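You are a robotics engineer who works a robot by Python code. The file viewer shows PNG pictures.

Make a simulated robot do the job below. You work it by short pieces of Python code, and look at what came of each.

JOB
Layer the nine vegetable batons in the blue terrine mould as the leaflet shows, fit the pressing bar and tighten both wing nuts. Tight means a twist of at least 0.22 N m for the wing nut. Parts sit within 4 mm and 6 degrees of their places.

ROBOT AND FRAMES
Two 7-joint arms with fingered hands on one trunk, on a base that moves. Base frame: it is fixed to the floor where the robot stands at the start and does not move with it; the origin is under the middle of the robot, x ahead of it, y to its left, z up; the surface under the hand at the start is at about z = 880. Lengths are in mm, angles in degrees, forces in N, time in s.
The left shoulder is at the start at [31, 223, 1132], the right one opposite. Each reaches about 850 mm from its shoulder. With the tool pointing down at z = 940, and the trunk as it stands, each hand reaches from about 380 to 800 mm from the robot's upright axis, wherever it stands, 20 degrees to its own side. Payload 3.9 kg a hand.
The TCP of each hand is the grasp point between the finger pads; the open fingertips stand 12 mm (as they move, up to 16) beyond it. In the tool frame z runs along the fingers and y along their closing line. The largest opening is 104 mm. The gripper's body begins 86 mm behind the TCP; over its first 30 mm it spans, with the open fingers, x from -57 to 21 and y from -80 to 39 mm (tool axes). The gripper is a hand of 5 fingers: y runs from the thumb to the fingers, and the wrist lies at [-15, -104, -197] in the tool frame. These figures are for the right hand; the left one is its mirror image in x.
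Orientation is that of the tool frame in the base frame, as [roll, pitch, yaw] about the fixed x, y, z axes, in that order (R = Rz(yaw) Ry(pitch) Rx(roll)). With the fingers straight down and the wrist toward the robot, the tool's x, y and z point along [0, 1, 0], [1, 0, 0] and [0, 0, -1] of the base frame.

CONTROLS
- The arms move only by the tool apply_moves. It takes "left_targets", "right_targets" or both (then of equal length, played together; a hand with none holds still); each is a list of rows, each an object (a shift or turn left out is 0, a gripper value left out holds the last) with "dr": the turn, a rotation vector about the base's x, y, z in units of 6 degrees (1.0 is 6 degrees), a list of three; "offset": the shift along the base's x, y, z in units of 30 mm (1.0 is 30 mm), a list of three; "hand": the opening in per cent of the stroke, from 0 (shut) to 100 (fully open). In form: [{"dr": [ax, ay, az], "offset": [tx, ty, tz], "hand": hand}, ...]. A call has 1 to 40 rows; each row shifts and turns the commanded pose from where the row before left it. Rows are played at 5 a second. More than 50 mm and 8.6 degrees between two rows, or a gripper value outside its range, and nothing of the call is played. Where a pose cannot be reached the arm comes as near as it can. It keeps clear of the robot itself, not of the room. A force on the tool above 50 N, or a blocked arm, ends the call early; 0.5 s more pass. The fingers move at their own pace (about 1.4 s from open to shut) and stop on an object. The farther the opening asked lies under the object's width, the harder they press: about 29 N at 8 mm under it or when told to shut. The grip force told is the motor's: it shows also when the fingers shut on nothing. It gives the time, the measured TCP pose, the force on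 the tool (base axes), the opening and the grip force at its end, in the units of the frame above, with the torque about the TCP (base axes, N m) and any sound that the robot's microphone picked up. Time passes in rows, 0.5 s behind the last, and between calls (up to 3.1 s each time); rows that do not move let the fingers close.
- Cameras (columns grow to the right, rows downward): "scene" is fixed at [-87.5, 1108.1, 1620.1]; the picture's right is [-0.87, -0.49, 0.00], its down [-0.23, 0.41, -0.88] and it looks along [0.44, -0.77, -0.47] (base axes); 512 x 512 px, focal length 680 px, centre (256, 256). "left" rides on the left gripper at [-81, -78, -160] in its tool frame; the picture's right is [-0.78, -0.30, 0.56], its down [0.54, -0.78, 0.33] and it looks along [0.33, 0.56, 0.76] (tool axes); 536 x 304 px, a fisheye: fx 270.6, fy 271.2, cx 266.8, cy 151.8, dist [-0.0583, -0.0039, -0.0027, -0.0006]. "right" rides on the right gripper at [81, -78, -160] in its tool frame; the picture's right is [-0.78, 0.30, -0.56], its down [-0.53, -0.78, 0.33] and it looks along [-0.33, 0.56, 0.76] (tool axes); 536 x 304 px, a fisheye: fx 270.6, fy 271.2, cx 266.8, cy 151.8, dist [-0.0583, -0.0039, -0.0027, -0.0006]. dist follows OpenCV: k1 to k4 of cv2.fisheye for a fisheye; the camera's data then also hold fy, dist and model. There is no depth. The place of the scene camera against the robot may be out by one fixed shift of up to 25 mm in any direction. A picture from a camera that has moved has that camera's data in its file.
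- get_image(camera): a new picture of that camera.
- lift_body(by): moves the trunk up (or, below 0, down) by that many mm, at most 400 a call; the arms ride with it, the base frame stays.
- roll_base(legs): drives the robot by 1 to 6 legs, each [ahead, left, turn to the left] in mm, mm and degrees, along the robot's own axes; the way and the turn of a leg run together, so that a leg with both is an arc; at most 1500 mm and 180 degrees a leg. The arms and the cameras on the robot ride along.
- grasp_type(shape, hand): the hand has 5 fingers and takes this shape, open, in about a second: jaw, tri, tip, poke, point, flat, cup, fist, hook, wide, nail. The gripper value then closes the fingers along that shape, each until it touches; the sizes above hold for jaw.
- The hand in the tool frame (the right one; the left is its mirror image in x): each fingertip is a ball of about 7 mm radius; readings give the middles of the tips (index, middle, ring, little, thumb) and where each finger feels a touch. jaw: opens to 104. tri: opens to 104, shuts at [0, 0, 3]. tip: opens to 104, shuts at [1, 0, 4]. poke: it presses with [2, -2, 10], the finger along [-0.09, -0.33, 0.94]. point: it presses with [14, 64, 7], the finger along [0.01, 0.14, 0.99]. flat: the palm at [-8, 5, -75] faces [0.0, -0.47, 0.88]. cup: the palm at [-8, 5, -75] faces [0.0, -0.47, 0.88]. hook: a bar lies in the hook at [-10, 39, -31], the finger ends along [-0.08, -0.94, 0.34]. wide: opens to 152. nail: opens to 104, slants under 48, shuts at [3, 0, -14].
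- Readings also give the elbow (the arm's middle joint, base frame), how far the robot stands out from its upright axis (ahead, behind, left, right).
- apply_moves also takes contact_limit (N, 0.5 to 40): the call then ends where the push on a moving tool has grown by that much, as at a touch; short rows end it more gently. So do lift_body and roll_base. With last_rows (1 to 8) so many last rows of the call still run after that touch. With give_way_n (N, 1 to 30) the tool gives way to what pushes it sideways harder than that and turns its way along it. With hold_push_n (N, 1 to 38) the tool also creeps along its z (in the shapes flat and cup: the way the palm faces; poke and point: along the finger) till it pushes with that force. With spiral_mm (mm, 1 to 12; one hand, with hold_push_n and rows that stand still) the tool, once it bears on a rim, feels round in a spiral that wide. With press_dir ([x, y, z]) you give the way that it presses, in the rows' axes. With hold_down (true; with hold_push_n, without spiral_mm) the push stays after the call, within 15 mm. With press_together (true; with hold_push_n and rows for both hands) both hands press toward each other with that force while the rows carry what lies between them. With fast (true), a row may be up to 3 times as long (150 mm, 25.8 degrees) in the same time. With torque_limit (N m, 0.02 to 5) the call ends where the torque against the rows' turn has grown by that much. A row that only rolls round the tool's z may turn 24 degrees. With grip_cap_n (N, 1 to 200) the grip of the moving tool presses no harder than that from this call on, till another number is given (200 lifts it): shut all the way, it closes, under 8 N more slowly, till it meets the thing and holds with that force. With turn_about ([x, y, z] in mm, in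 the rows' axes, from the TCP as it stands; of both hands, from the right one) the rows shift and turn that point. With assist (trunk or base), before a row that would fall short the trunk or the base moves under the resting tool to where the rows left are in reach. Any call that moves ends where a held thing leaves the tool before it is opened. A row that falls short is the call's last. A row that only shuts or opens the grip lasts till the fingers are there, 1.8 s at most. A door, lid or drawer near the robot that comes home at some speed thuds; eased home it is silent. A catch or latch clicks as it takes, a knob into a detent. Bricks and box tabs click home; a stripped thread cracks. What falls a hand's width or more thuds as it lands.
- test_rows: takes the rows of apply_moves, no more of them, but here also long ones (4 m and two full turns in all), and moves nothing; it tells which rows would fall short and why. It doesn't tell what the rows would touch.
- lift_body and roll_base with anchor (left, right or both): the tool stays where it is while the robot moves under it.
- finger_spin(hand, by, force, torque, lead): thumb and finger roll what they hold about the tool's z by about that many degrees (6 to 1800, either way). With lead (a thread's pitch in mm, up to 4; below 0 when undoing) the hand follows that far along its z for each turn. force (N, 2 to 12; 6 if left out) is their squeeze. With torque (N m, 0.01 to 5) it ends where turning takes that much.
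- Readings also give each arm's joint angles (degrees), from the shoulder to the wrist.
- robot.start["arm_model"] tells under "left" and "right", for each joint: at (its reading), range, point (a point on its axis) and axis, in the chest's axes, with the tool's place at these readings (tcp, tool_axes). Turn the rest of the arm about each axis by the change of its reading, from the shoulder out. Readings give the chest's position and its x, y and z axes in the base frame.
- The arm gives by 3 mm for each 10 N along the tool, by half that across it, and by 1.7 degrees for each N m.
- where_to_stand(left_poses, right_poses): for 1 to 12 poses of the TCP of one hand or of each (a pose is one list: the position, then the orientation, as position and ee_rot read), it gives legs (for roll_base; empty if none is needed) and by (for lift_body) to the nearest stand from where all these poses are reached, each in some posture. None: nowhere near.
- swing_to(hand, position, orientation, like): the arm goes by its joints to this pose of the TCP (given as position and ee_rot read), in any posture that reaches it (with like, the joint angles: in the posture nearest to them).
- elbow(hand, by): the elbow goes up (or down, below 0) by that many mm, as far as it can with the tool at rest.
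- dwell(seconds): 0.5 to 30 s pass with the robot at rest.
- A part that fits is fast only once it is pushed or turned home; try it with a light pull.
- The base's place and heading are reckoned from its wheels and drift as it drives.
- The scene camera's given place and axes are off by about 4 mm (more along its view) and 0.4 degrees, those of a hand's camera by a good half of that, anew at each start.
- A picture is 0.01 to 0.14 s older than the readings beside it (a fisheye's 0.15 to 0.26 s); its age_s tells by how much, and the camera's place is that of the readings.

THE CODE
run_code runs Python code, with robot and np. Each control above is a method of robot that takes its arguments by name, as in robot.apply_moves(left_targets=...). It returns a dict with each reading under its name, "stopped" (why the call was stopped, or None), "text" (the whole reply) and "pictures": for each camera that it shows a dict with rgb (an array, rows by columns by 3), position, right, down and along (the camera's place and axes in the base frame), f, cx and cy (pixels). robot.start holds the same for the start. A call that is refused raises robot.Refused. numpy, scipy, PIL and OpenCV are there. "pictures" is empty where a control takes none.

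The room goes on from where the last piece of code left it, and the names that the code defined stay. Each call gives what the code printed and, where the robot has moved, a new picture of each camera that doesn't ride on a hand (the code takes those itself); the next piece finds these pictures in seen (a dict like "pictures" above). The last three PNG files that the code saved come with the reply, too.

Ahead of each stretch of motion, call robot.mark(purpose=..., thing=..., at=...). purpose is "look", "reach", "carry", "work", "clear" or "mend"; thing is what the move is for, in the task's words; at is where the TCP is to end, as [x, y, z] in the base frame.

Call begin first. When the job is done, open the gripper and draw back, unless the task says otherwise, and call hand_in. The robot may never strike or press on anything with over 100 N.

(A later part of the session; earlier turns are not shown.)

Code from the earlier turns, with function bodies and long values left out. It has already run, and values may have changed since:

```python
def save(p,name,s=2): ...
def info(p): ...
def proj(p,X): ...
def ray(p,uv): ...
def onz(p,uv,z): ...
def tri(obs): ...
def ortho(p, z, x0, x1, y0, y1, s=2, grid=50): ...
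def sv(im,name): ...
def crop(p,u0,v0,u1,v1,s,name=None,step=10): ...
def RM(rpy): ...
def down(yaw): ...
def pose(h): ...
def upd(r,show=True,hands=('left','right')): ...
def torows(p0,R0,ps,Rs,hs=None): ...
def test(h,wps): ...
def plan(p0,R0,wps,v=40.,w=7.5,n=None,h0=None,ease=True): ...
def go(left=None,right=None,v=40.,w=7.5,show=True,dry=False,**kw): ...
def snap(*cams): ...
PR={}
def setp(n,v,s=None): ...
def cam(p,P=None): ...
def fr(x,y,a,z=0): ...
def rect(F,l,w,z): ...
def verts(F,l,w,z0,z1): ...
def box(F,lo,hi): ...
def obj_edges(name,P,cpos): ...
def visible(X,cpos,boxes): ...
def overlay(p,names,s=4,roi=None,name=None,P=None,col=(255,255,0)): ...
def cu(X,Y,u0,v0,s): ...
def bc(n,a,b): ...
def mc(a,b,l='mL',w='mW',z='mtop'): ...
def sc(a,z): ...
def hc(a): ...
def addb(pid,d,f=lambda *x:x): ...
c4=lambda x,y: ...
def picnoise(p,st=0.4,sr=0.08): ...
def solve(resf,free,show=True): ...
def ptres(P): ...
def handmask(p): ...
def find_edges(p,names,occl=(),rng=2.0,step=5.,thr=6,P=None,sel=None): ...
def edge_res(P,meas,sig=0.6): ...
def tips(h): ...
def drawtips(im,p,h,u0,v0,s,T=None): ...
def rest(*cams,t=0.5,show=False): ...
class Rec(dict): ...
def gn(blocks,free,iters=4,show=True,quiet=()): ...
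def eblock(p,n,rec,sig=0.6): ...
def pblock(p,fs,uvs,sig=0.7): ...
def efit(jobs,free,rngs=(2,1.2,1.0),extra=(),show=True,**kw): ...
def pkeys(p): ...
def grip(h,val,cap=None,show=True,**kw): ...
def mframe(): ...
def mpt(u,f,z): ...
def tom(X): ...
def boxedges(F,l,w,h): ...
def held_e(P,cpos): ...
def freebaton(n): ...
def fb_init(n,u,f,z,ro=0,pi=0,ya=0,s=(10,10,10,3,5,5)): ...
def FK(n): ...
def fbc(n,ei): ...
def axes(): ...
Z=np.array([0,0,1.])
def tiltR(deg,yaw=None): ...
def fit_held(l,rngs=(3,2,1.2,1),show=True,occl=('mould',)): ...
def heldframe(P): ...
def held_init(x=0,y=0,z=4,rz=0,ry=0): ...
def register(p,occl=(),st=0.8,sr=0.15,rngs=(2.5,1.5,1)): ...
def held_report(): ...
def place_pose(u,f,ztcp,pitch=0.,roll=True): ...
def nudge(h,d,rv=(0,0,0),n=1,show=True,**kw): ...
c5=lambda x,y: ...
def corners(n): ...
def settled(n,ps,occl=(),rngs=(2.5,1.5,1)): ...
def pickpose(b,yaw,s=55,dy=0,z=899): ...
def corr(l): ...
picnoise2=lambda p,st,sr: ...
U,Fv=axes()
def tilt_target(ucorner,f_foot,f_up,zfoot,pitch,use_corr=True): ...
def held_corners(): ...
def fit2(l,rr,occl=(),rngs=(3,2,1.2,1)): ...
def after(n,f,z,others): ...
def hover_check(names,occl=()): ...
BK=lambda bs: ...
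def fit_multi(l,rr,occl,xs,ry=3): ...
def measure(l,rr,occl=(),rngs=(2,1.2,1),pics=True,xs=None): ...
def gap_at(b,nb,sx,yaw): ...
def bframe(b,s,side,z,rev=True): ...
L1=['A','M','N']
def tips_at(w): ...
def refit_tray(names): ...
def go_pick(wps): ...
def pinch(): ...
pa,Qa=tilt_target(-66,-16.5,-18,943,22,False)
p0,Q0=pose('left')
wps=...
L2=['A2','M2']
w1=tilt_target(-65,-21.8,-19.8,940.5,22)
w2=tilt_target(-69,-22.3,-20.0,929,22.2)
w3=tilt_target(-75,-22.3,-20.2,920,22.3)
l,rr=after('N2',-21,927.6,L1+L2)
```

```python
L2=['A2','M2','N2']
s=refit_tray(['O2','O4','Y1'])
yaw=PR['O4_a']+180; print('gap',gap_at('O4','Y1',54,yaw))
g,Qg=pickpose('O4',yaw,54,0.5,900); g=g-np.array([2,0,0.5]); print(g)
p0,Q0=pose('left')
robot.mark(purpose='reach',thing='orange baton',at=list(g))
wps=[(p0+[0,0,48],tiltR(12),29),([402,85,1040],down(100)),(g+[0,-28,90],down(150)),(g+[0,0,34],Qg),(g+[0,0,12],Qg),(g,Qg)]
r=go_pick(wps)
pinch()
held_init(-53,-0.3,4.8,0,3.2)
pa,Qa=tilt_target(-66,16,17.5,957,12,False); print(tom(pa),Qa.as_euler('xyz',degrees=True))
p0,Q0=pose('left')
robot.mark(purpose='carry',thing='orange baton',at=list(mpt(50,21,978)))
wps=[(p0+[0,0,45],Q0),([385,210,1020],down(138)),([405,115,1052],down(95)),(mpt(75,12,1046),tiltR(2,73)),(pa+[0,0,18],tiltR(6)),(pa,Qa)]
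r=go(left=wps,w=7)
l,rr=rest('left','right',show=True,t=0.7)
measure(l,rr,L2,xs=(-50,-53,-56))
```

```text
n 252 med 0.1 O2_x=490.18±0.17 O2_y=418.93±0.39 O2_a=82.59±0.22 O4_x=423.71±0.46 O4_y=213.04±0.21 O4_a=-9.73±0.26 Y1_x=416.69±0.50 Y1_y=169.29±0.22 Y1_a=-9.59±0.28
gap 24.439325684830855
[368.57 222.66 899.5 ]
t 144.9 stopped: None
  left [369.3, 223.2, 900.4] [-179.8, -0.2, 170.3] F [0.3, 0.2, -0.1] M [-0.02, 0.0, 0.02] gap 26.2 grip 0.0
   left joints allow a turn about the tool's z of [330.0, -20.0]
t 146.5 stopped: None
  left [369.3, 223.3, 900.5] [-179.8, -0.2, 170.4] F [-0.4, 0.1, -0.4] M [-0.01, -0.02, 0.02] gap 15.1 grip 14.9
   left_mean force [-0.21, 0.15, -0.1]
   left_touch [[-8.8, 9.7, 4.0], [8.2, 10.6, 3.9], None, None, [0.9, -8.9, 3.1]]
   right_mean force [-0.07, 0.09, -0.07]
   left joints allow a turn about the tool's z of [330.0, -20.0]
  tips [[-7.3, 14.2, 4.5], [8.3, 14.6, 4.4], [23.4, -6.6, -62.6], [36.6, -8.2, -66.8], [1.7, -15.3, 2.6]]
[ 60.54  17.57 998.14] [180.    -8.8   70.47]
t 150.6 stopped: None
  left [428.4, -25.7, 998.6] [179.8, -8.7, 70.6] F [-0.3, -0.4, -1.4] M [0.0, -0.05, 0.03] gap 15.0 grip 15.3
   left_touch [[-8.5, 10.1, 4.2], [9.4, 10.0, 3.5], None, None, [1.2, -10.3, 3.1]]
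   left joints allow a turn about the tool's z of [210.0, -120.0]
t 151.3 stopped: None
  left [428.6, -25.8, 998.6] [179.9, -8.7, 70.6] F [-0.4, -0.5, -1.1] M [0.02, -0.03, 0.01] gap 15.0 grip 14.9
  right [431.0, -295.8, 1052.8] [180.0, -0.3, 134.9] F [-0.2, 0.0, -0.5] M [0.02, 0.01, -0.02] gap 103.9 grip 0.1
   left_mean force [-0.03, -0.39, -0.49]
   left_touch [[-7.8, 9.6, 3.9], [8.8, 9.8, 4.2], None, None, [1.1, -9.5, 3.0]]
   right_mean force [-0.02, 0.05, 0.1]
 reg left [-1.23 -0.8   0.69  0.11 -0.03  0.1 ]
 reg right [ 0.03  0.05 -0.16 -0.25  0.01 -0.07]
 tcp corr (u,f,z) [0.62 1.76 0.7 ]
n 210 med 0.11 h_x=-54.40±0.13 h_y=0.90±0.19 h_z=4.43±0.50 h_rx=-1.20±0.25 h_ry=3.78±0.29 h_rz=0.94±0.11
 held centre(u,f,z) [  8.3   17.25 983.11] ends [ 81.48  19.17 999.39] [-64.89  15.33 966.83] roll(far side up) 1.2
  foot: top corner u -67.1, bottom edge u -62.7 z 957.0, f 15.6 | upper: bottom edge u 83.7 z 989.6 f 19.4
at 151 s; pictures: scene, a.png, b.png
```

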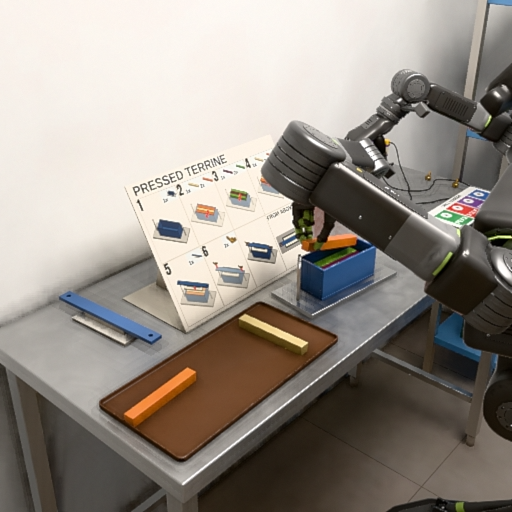

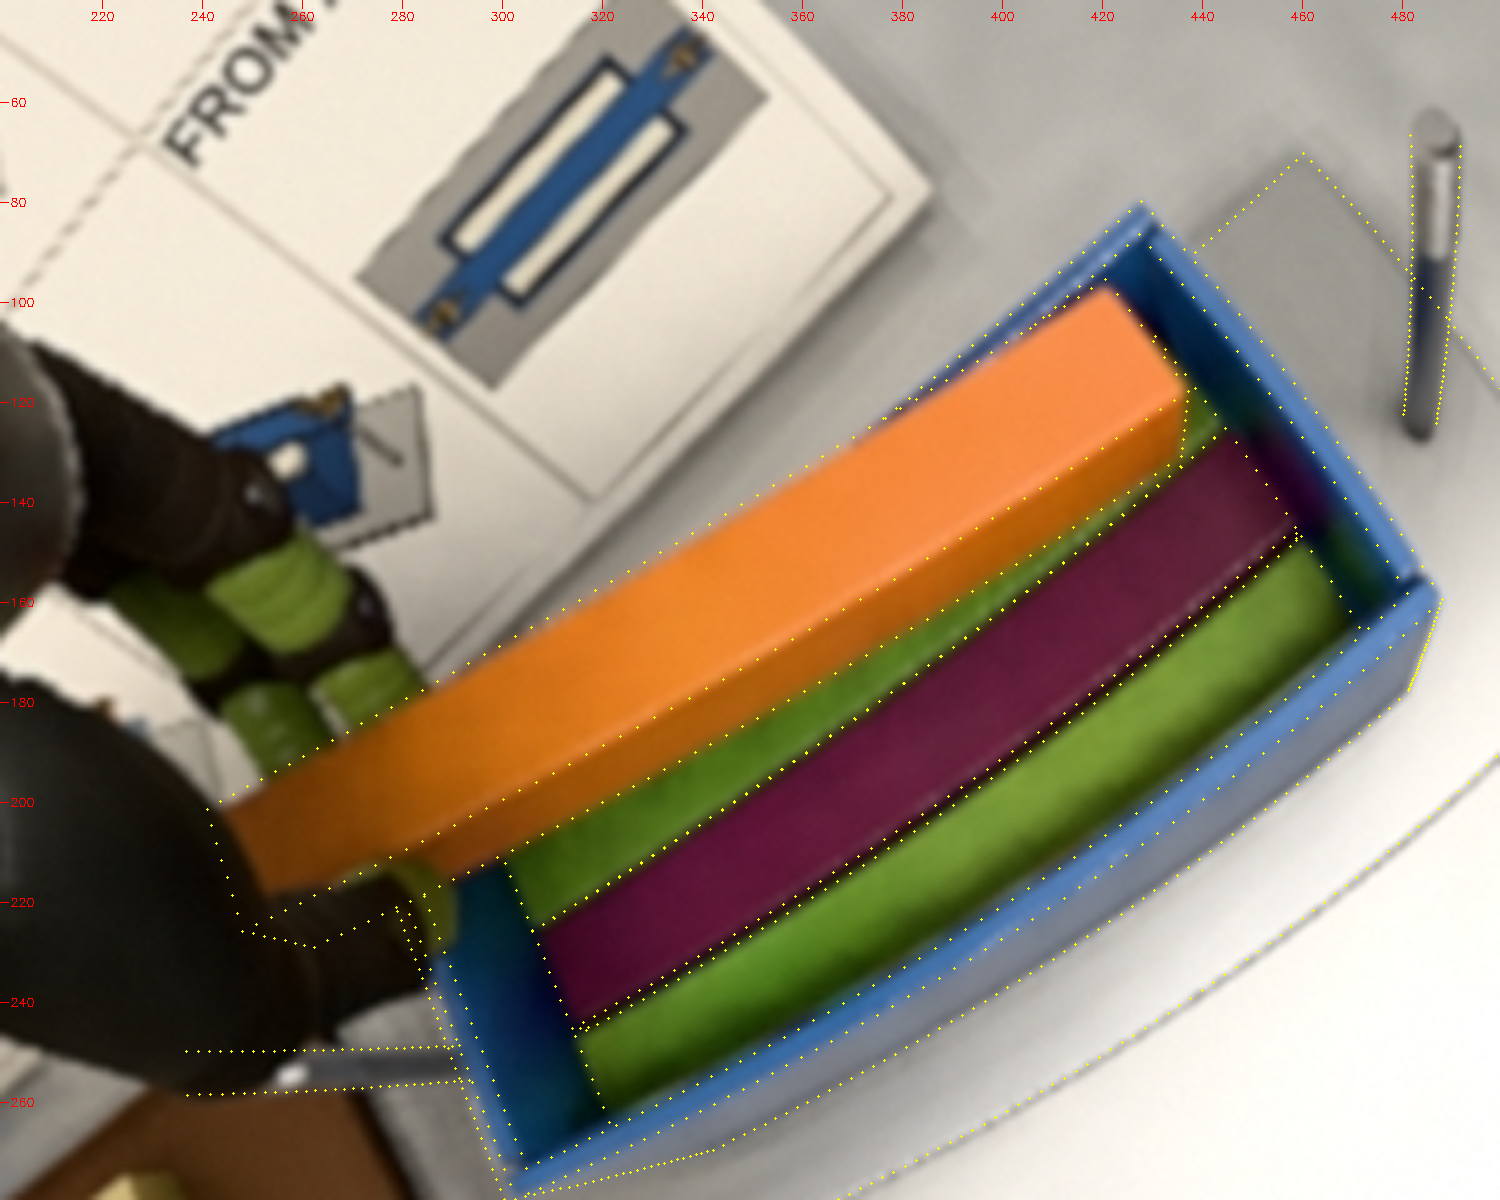

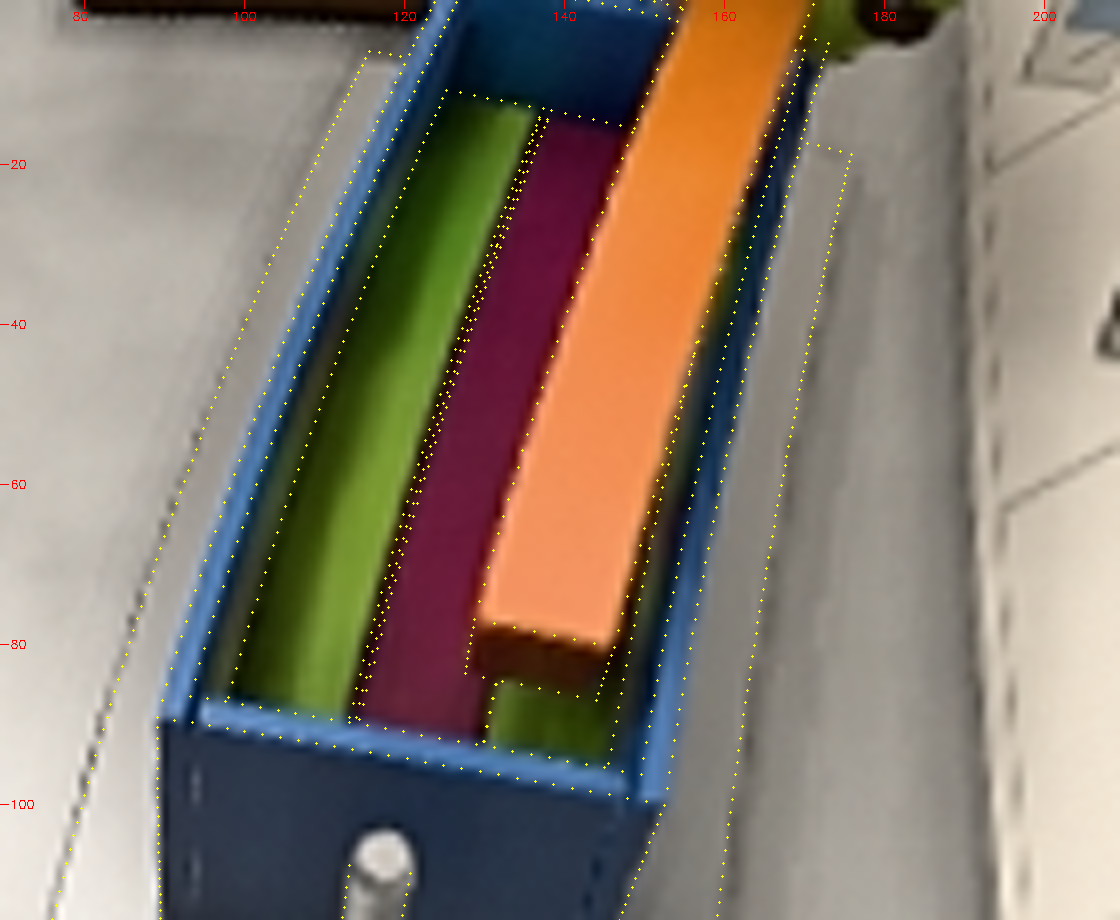

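```python
w1=tilt_target(-70,21.3,20.0,951,11.2); w2=tilt_target(-73,22.0,20.3,945.5,10); w3=tilt_target(-76,22.0,20.3,944.5,9.8)
print(tips_at(w3))
robot.mark(purpose='carry',thing='orange baton',at=list(w3[0]))
assert tips_at(w3)[0,2]>973
r=go(left=[w1,w2,w3],v=8,contact_limit=2.5)
l,rr=rest('left','right',show=True,t=0.7)
measure(l,rr,L2,rngs=(4,3,2,1.2,1)); print(tom(tips('left'))[[0,1,4]])
```

```text
[[ 45.79  32.28 974.59]
 [ 62.49  33.07 976.72]
 [ 53.56   2.57 977.99]]
t 152.7 stopped: None
  left [430.0, -34.7, 979.7] [-178.6, -6.2, 72.5] F [-0.5, 0.6, -0.2] M [0.04, 0.02, 0.02] gap 15.0 grip 14.5
   left_touch [[-8.5, 9.2, 4.5], [9.3, 9.8, 4.2], None, None, [0.1, -9.9, 2.9]]
   left joints allow a turn about the tool's z of [210.0, -120.0]
t 153.4 stopped: None
  left [429.7, -34.8, 979.7] [-178.6, -6.2, 72.5] F [0.0, 0.3, -0.5] M [0.04, -0.03, -0.02] gap 15.0 grip 15.0
  right [431.0, -295.9, 1052.8] [180.0, -0.3, 134.9] F [0.4, -0.1, 0.1] M [0.02, 0.02, 0.01] gap 103.9 grip 0.0
   left_mean force [0.11, -0.03, -0.75]
   left_touch [[-8.0, 10.1, 4.4], [8.8, 9.9, 3.6], None, None, [1.0, -10.3, 3.2]]
   right_mean force [0.01, -0.13, 0.18]
 reg left [-0.41 -0.15  1.96 -0.   -0.01  0.  ]
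 reg right [ 0.14  0.42 -0.35 -0.21  0.01  0.01]
 tcp corr (u,f,z) [ 1.07  1.27 -1.13]
n 236 med 0.142 h_x=-53.20±0.13 h_y=0.18±0.18 h_z=2.80±0.49 h_rx=-1.42±0.25 h_ry=3.89±0.29 h_rz=1.24±0.11
 held centre(u,f,z) [  0.95  21.43 966.47] ends [ 74.79  21.25 979.6 ] [-72.89  21.61 953.33] roll(far side up) -0.2
  foot: top corner u -74.7, bottom edge u -71.1 z 943.4, f 21.6 | upper: bottom edge u 76.5 z 969.7 f 21.2
[[ 45.58  34.18 974.09]
 [ 62.27  35.07 976.27]
 [ 53.49   4.52 977.67]]
at 153 s; pictures: scene, a.png, b.png
```

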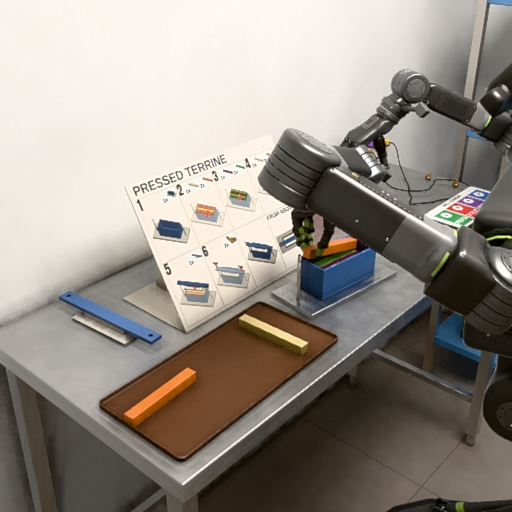

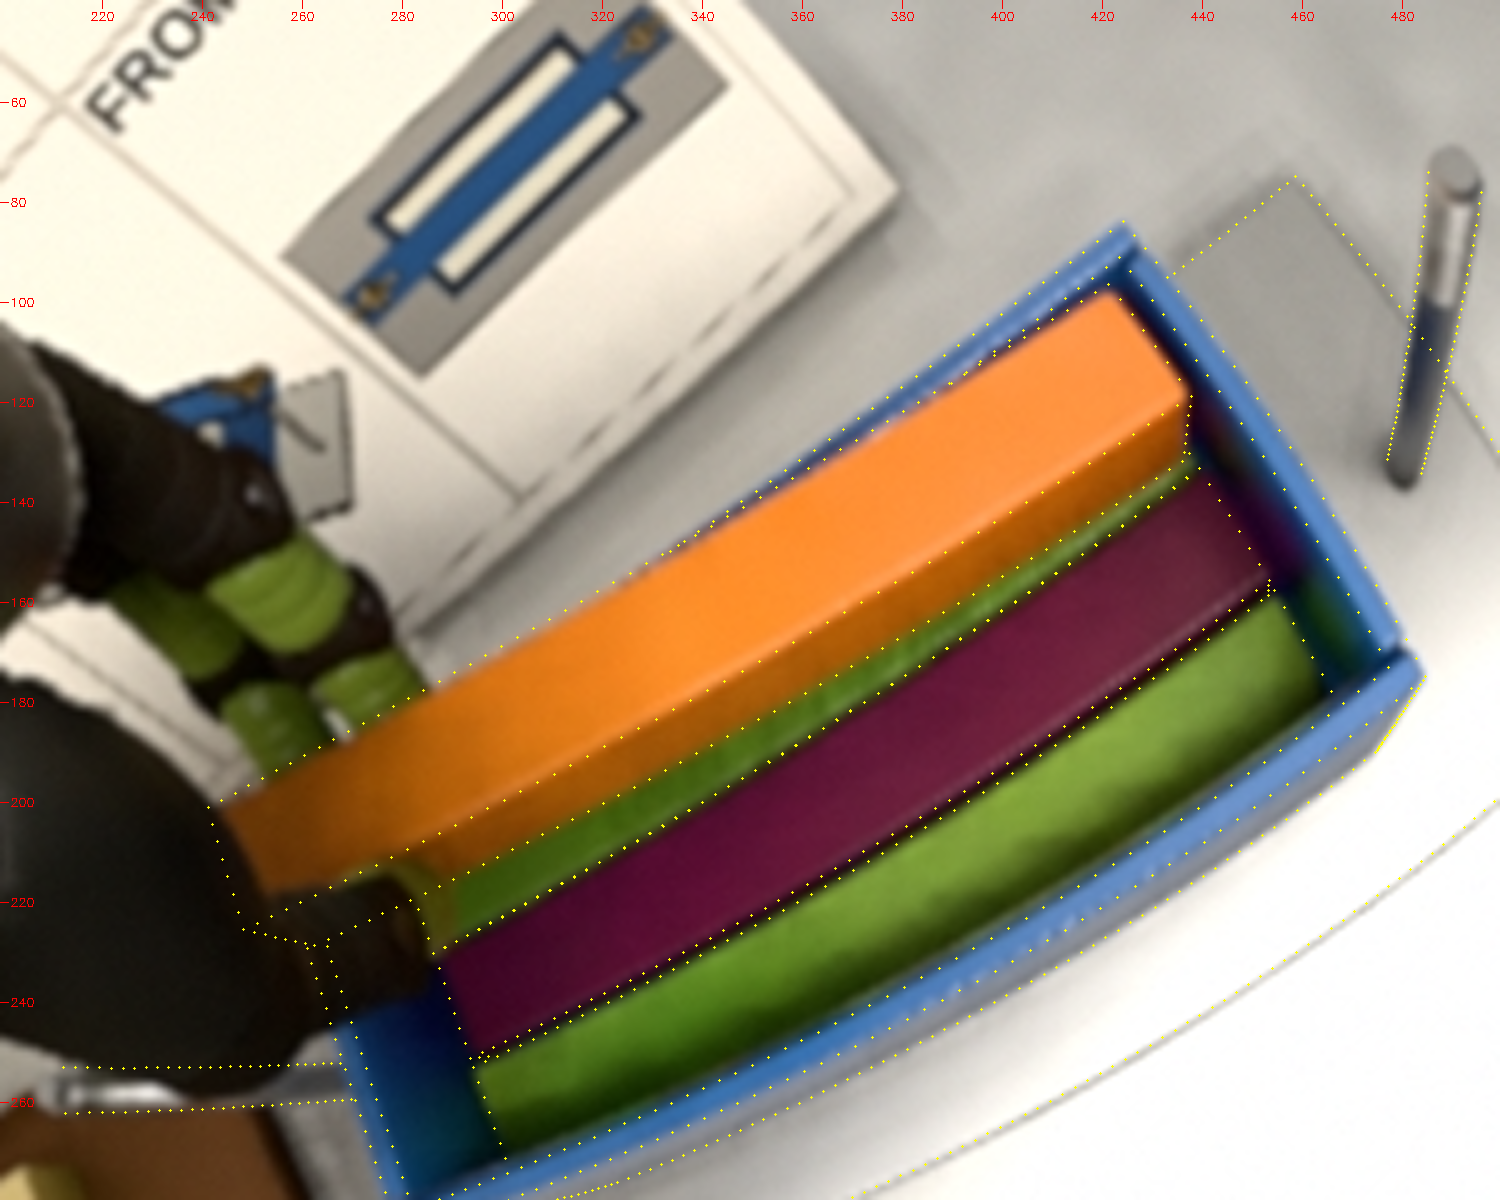

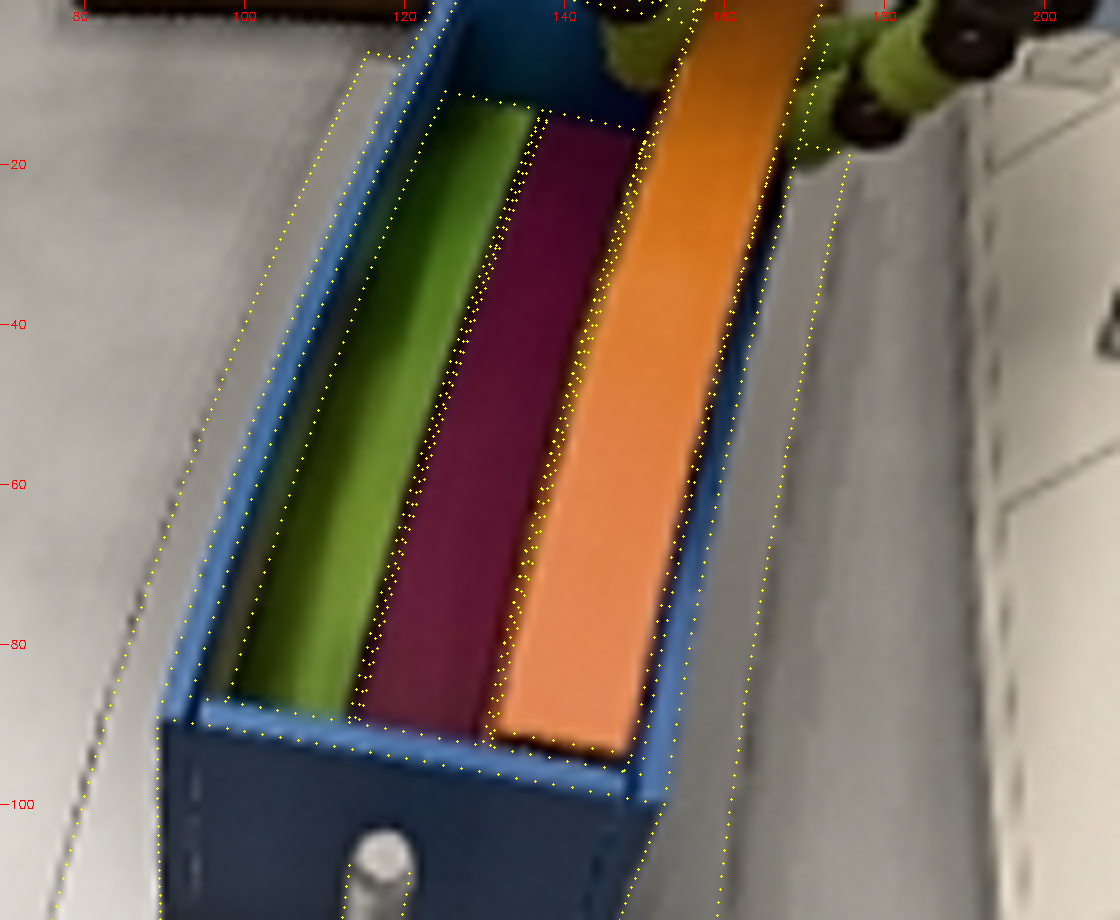

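```python
r=nudge('left',-2.8*U-0.3*Z,contact_limit=2)
l,rr=rest('left','right',show=True,t=0.5)
measure(l,rr,L2,rngs=(2,1.2,1)); print(tom(tips('left'))[[0,1,4]])
```

```text
t 154.0 stopped: None
  left [429.8, -36.6, 980.0] [-178.8, -6.2, 72.7] F [1.5, 1.7, -0.3] M [0.03, 0.0, -0.01] gap 15.0 grip 14.5
   left_touch [[-8.5, 9.5, 4.3], [8.6, 9.8, 3.8], None, None, [0.8, -9.4, 3.3]]
   left joints allow a turn about the tool's z of [210.0, -120.0]
t 154.5 stopped: None
  left [429.7, -36.7, 979.8] [-178.7, -6.0, 72.7] F [1.4, 2.8, -0.2] M [0.01, 0.0, 0.03] gap 15.0 grip 15.1
  right [431.1, -295.6, 1052.9] [180.0, -0.3, 134.9] F [0.5, -0.6, -0.5] M [-0.02, -0.04, 0.03] gap 103.9 grip 0.0
   left_mean force [1.2, 2.0, -0.39]
   left_touch [[-7.1, 10.7, 4.1], [8.9, 9.8, 3.9], None, None, [1.0, -10.3, 3.4]]
   right_mean force [-0.2, -0.12, 0.26]
 reg left [-1.27 -1.17 -0.04  0.06  0.01  0.04]
 reg right [ 0.16  0.57 -0.29 -0.18  0.    0.03]
 tcp corr (u,f,z) [0.16 1.44 1.15]
n 173 med 0.235 h_x=-53.69±0.14 h_y=0.06±0.24 h_z=4.58±0.52 h_rx=-6.67±0.83 h_ry=3.27±0.31 h_rz=1.49±0.12
 held centre(u,f,z) [ -2.19  22.1  967.7 ] ends [ 71.82  21.86 979.84] [-76.2   22.34 955.56] roll(far side up) 5.1
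  foot: top corner u -77.8, bottom edge u -74.6 z 945.7, f 23.2 | upper: bottom edge u 73.4 z 970.0 f 22.8
[[ 43.81  34.83 974.24]
 [ 60.51  35.66 976.37]
 [ 51.64   5.14 977.74]]
at 155 s; pictures: scene, a.png, b.png
```

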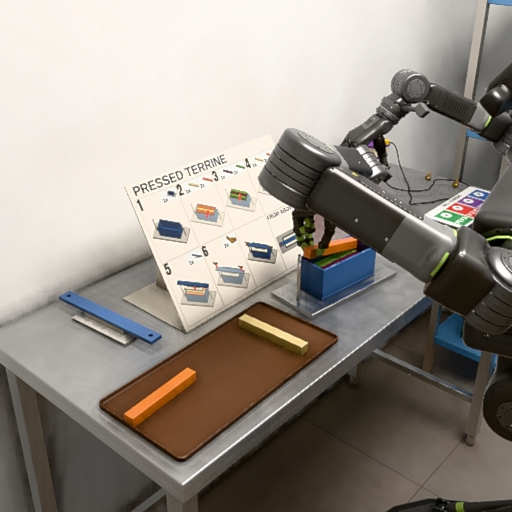

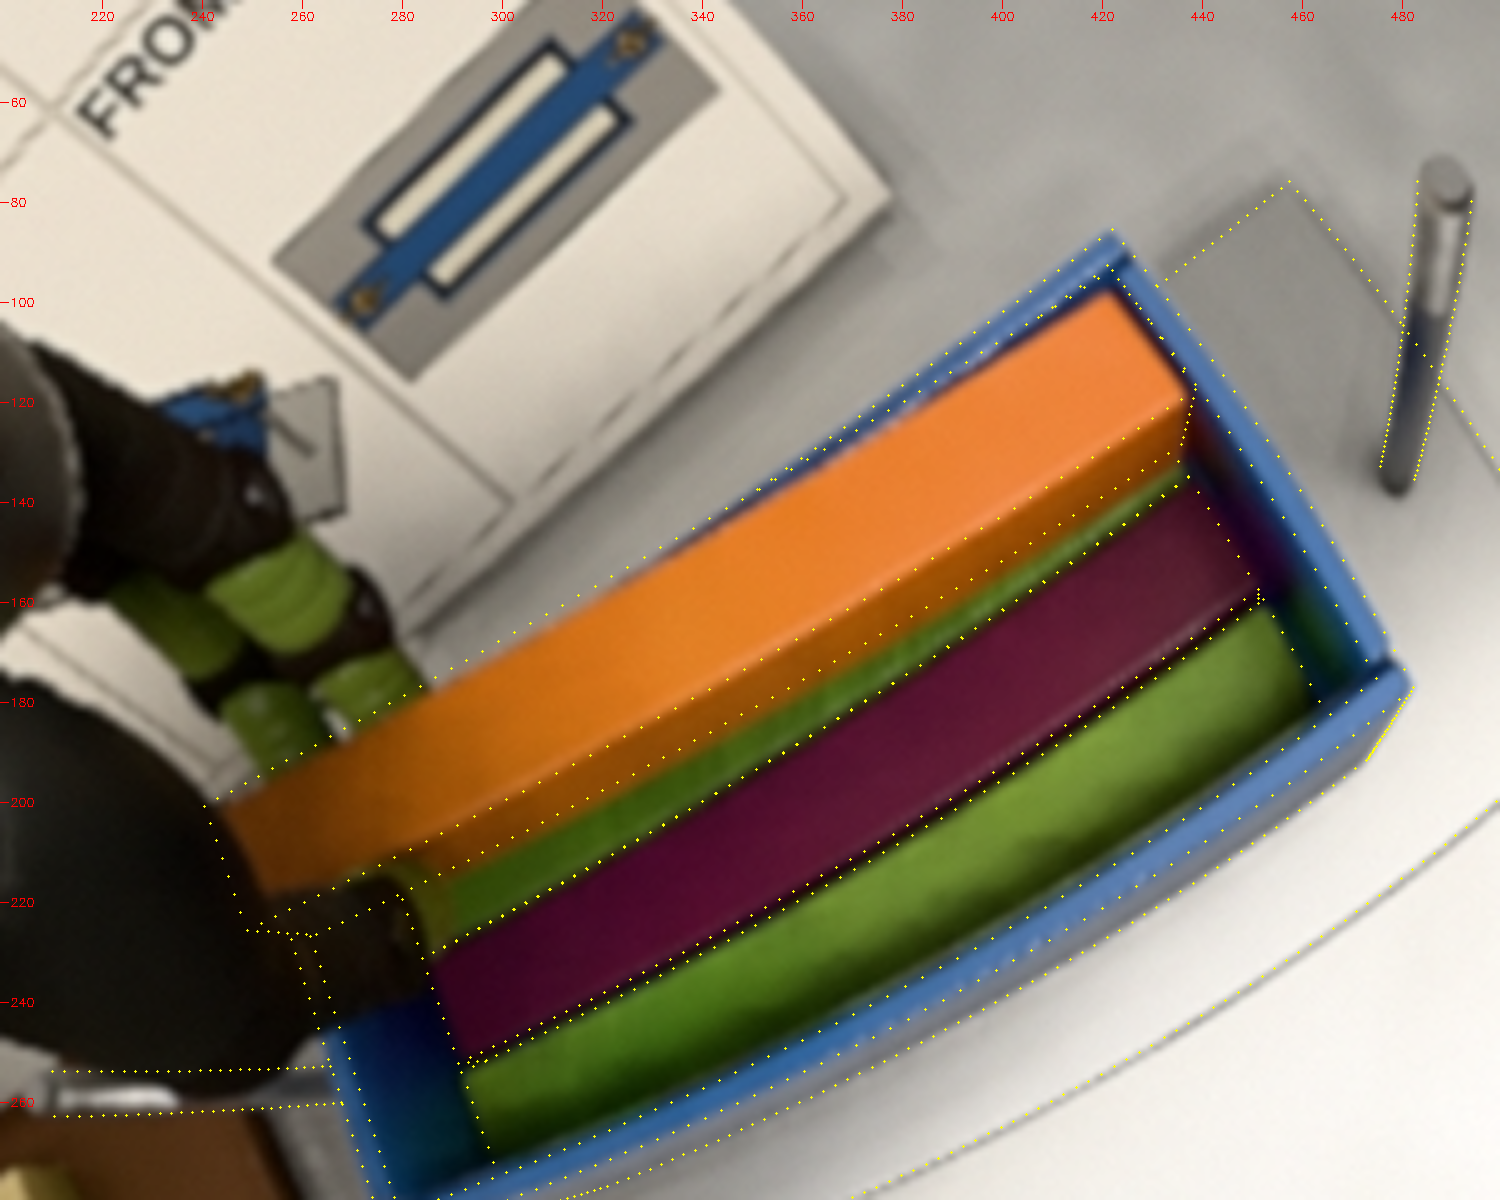

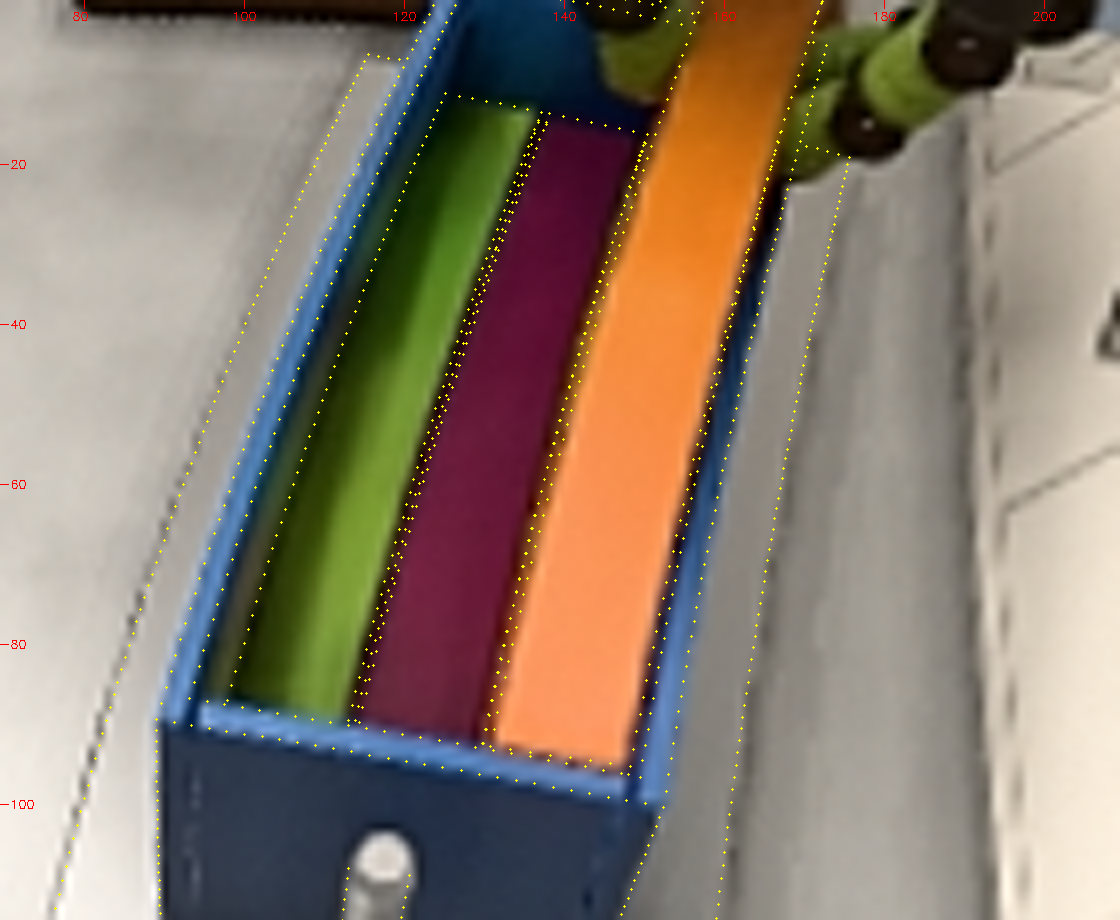

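```python
robot.mark(purpose='clear',thing='orange baton',at=list(pose('left')[0]))
r=grip('left',28)
l,rr=after('A3',21,947.7,L2)
```

```text
t 156.3 stopped: None
  left [427.3, -38.3, 979.6] [-178.7, -6.1, 72.6] F [-0.5, 0.6, -0.4] M [-0.04, 0.01, -0.03] gap 27.2 grip 0.1
   left_mean force [0.25, 0.66, 0.04]
   right_mean force [0.09, 0.05, -0.11]
   left joints allow a turn about the tool's z of [210.0, -120.0]
  tips [[-8.0, 20.8, 3.8], [8.5, 22.0, 3.7], [25.9, -7.7, -56.0], [36.6, -8.7, -62.4], [-0.1, -21.9, 3.3]]
t 156.8 stopped: None
  left [427.3, -38.3, 979.6] [-178.7, -6.1, 72.6] F [-0.4, 0.3, -0.3] M [-0.01, 0.02, 0.01] gap 27.2 grip 0.0
  right [431.0, -295.9, 1052.8] [180.0, -0.3, 134.9] F [0.5, 0.0, 0.5] M [0.02, 0.02, 0.01] gap 103.9 grip 0.0
   left_mean force [-0.06, -0.07, -0.06]
   right_mean force [0.36, 0.06, -0.33]
 reg left [-0.95 -0.07  0.44 -0.07  0.02  0.07]
 reg right [ 0.05  0.38 -0.33 -0.2   0.03 -0.04]
at 157 s; pictures: scene, a.png, b.png
```

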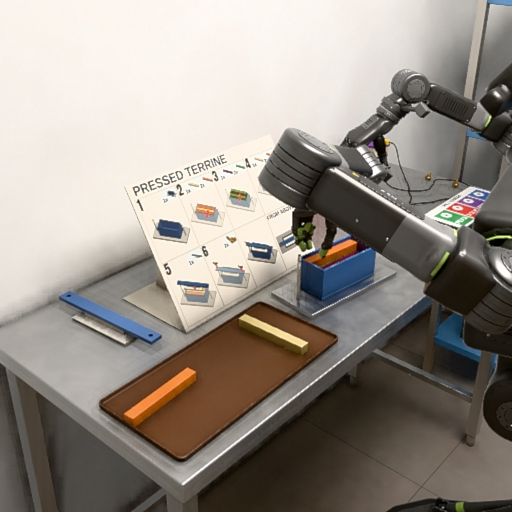

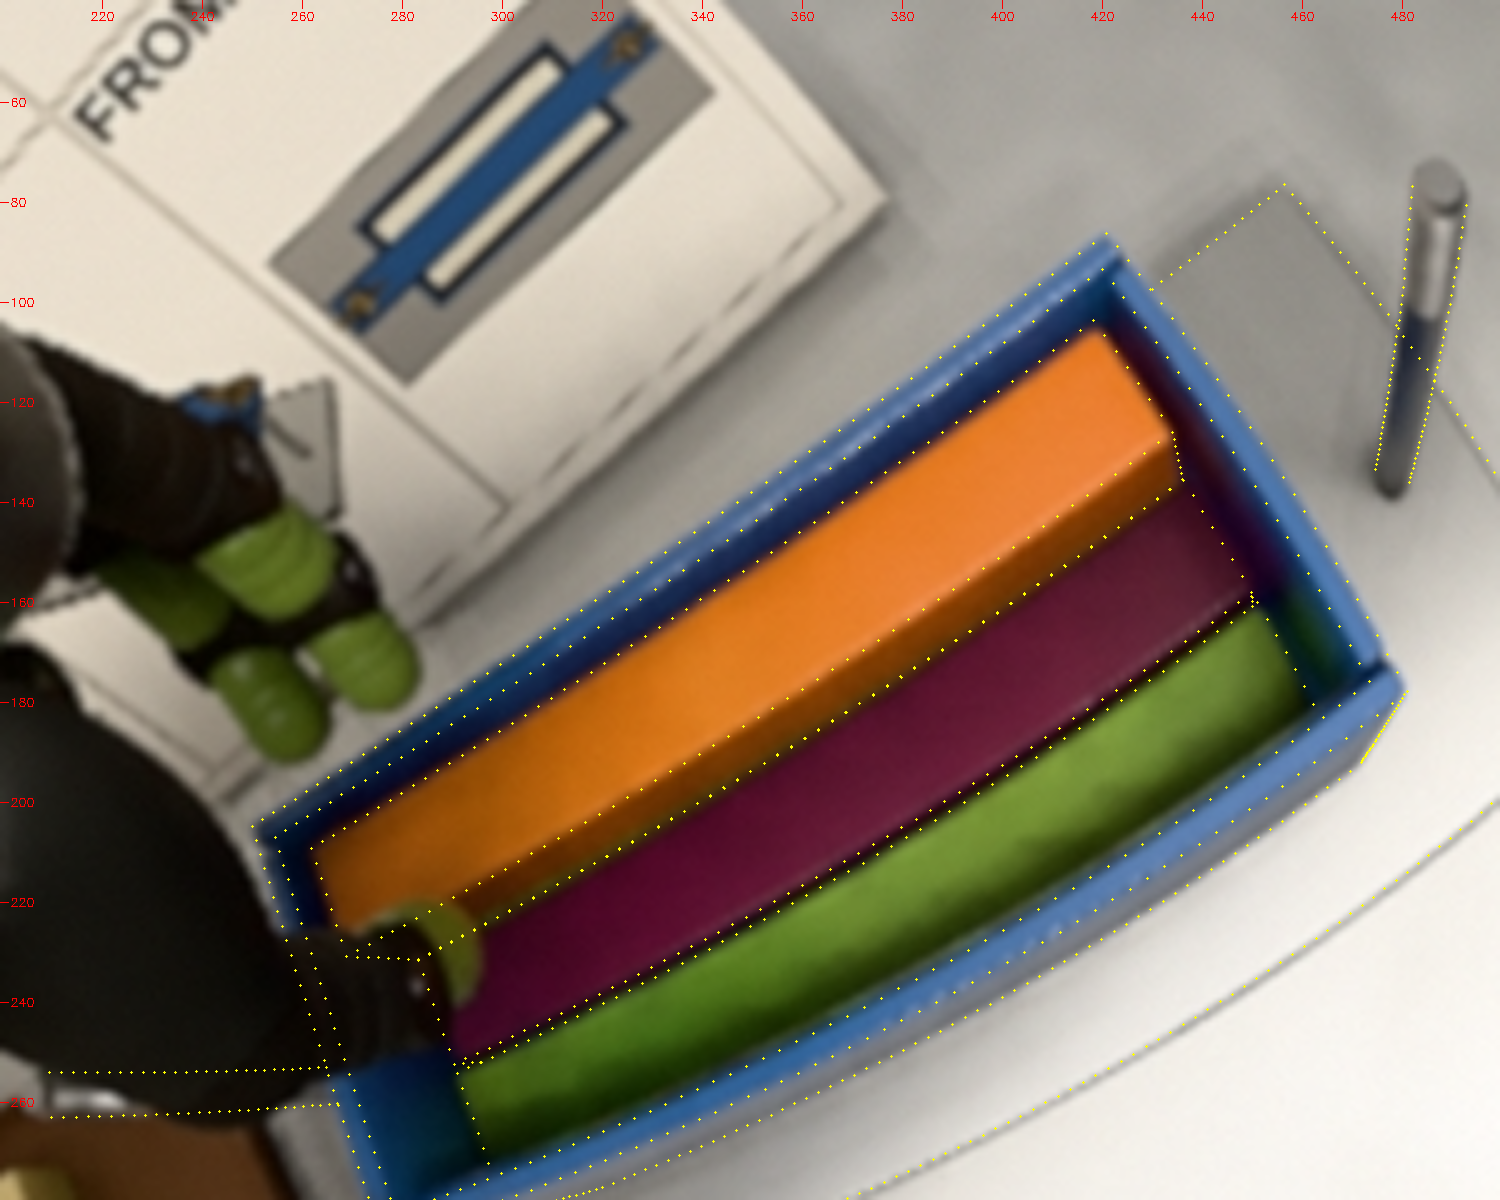

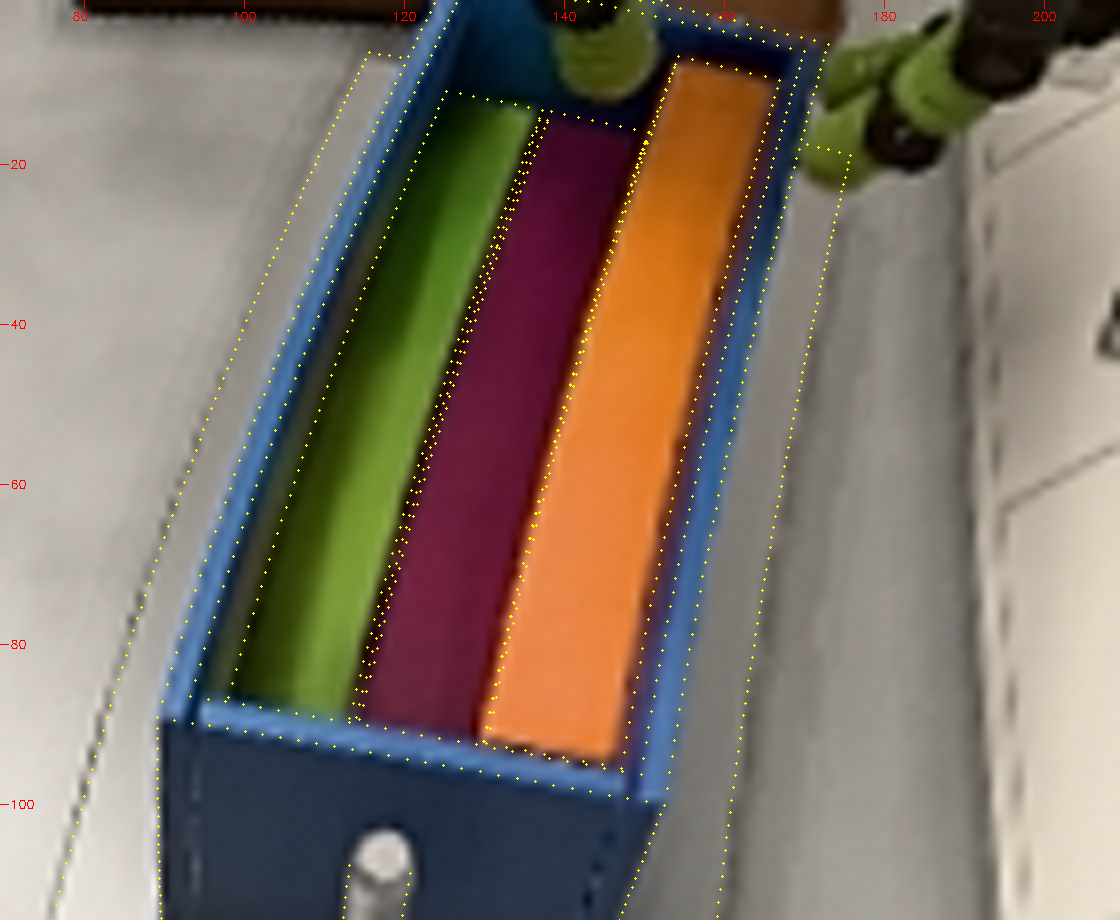

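```python
settled('A3',[l,rr],L2)
s=refit_tray(['O2','Y1'])
yaw=PR['Y1_a']+180
g,Qg=pickpose('Y1',yaw,54,0.5,900); g=g-np.array([2,0,0.5]); print(g)
p0,Q0=pose('left')
robot.mark(purpose='reach',thing='yellow baton',at=list(g))
wps=[(p0+[0,0,48],tiltR(4,75),29),([410,65,1040],down(105)),(g+[5,-15,90],down(150)),(g+[0,0,34],Qg),(g+[0,0,12],Qg),(g,Qg)]
r=go_pick(wps)
pinch()
held_init(-53,0.3,4.5,0.8,3.5)
pa,Qa=tilt_target(-68,-4.5,-2.5,958,11,False); print(tom(pa),Qa.as_euler('xyz',degrees=True))
p0,Q0=pose('left')
robot.mark(purpose='carry',thing='yellow baton',at=list(mpt(52,0,977)))
wps=[(p0+[0,0,45],Q0),([375,170,1020],down(138)),([398,100,1052],down(95)),(mpt(75,-3,1046),tiltR(2,73)),(pa+[0,0,18],tiltR(6)),(pa,Qa)]
r=go(left=wps,w=7)
l,rr=rest('left','right',show=True,t=0.7)
measure(l,rr,L2+['A3'],xs=(-50,-53,-56))
```

```text
n 206 med 0.113 A3_u=1.55±0.16 A3_f=19.89±0.14 A3_z=948.78±0.23 A3_ro=2.12±0.57 A3_pi=0.31±0.21 A3_ya=-0.52±0.09
A3 top corners
 [[ 76.69  10.9  958.79]
 [-73.3    9.53 959.6 ]
 [-73.49  29.62 958.86]
 [ 76.5   30.99 958.04]]
n 168 med 0.101 O2_x=490.17±0.17 O2_y=418.92±0.39 O2_a=82.53±0.22 Y1_x=416.50±0.51 Y1_y=169.34±0.22 Y1_a=-9.58±0.28
[361.34 178.82 899.5 ]
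t 161.0 stopped: None
  left [362.5, 180.4, 899.6] [179.6, -0.1, 170.2] F [0.3, -1.0, 0.5] M [0.0, 0.03, -0.02] gap 28.3 grip 0.1
   left joints allow a turn about the tool's z of [60.0, 0.0]
t 162.4 stopped: None
  left [362.2, 180.8, 899.3] [179.6, -0.2, 170.2] F [0.2, 0.6, 0.7] M [0.0, 0.01, 0.0] gap 12.2 grip 15.3
   left_mean force [-0.03, 0.06, 0.02]
   left_touch [[-8.7, 9.8, 5.0], [9.6, 8.9, 3.2], None, None, [-0.1, -10.7, 2.7]]
   right_mean force [0.23, 0.13, -0.08]
   left joints allow a turn about the tool's z of [60.0, 0.0]
  tips [[-9.5, 12.5, 4.7], [8.1, 13.7, 4.0], [24.7, -6.4, -60.5], [35.0, -7.6, -66.4], [-0.6, -15.2, 3.3]]
[ 58.96  -3.1  996.7 ] [179.87  -7.5   71.08]
t 166.5 stopped: None
  left [408.0, -20.8, 997.8] [-179.7, -7.3, 71.1] F [0.6, 0.5, -0.9] M [0.01, -0.02, -0.02] gap 12.2 grip 15.2
   left_touch [[-9.8, 8.3, 4.4], [9.3, 8.9, 3.9], None, None, [0.3, -11.5, 3.2]]
   left joints allow a turn about the tool's z of [220.0, -120.0]
t 167.2 stopped: None
  left [408.1, -21.2, 998.1] [-179.7, -7.2, 71.2] F [1.3, 0.4, -1.4] M [-0.01, 0.01, -0.03] gap 12.2 grip 15.3
  right [430.9, -295.8, 1052.8] [180.0, -0.3, 134.9] F [0.0, -0.1, -0.1] M [-0.01, 0.0, -0.02] gap 103.9 grip 0.1
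   left_mean force [-0.12, -0.26, -0.53]
   left_touch [[-8.9, 7.5, 4.5], [9.3, 8.7, 3.6], None, None, [0.4, -11.3, 2.9]]
   right_mean force [0.24, 0.27, 0.07]
 reg left [ 0.25 -0.22 -0.25  0.15 -0.13 -0.05]
 reg right [-0.02  0.24 -0.19 -0.22  0.04 -0.05]
 tcp corr (u,f,z) [-0.37  0.52  0.38]
n 245 med 0.198 h_x=-52.96±0.13 h_y=0.17±0.17 h_z=6.15±0.43 h_rx=-0.78±0.26 h_ry=2.44±0.27 h_rz=1.03±0.11
 held centre(u,f,z) [  6.01  -5.05 983.48] ends [ 79.93  -3.9  996.08] [-67.92  -6.2  970.88] roll(far side up) 0.5
  foot: top corner u -69.6, bottom edge u -66.2 z 961.0, f -6.1 | upper: bottom edge u 81.6 z 986.2 f -3.8
at 167 s; pictures: scene, a.png, b.png
```

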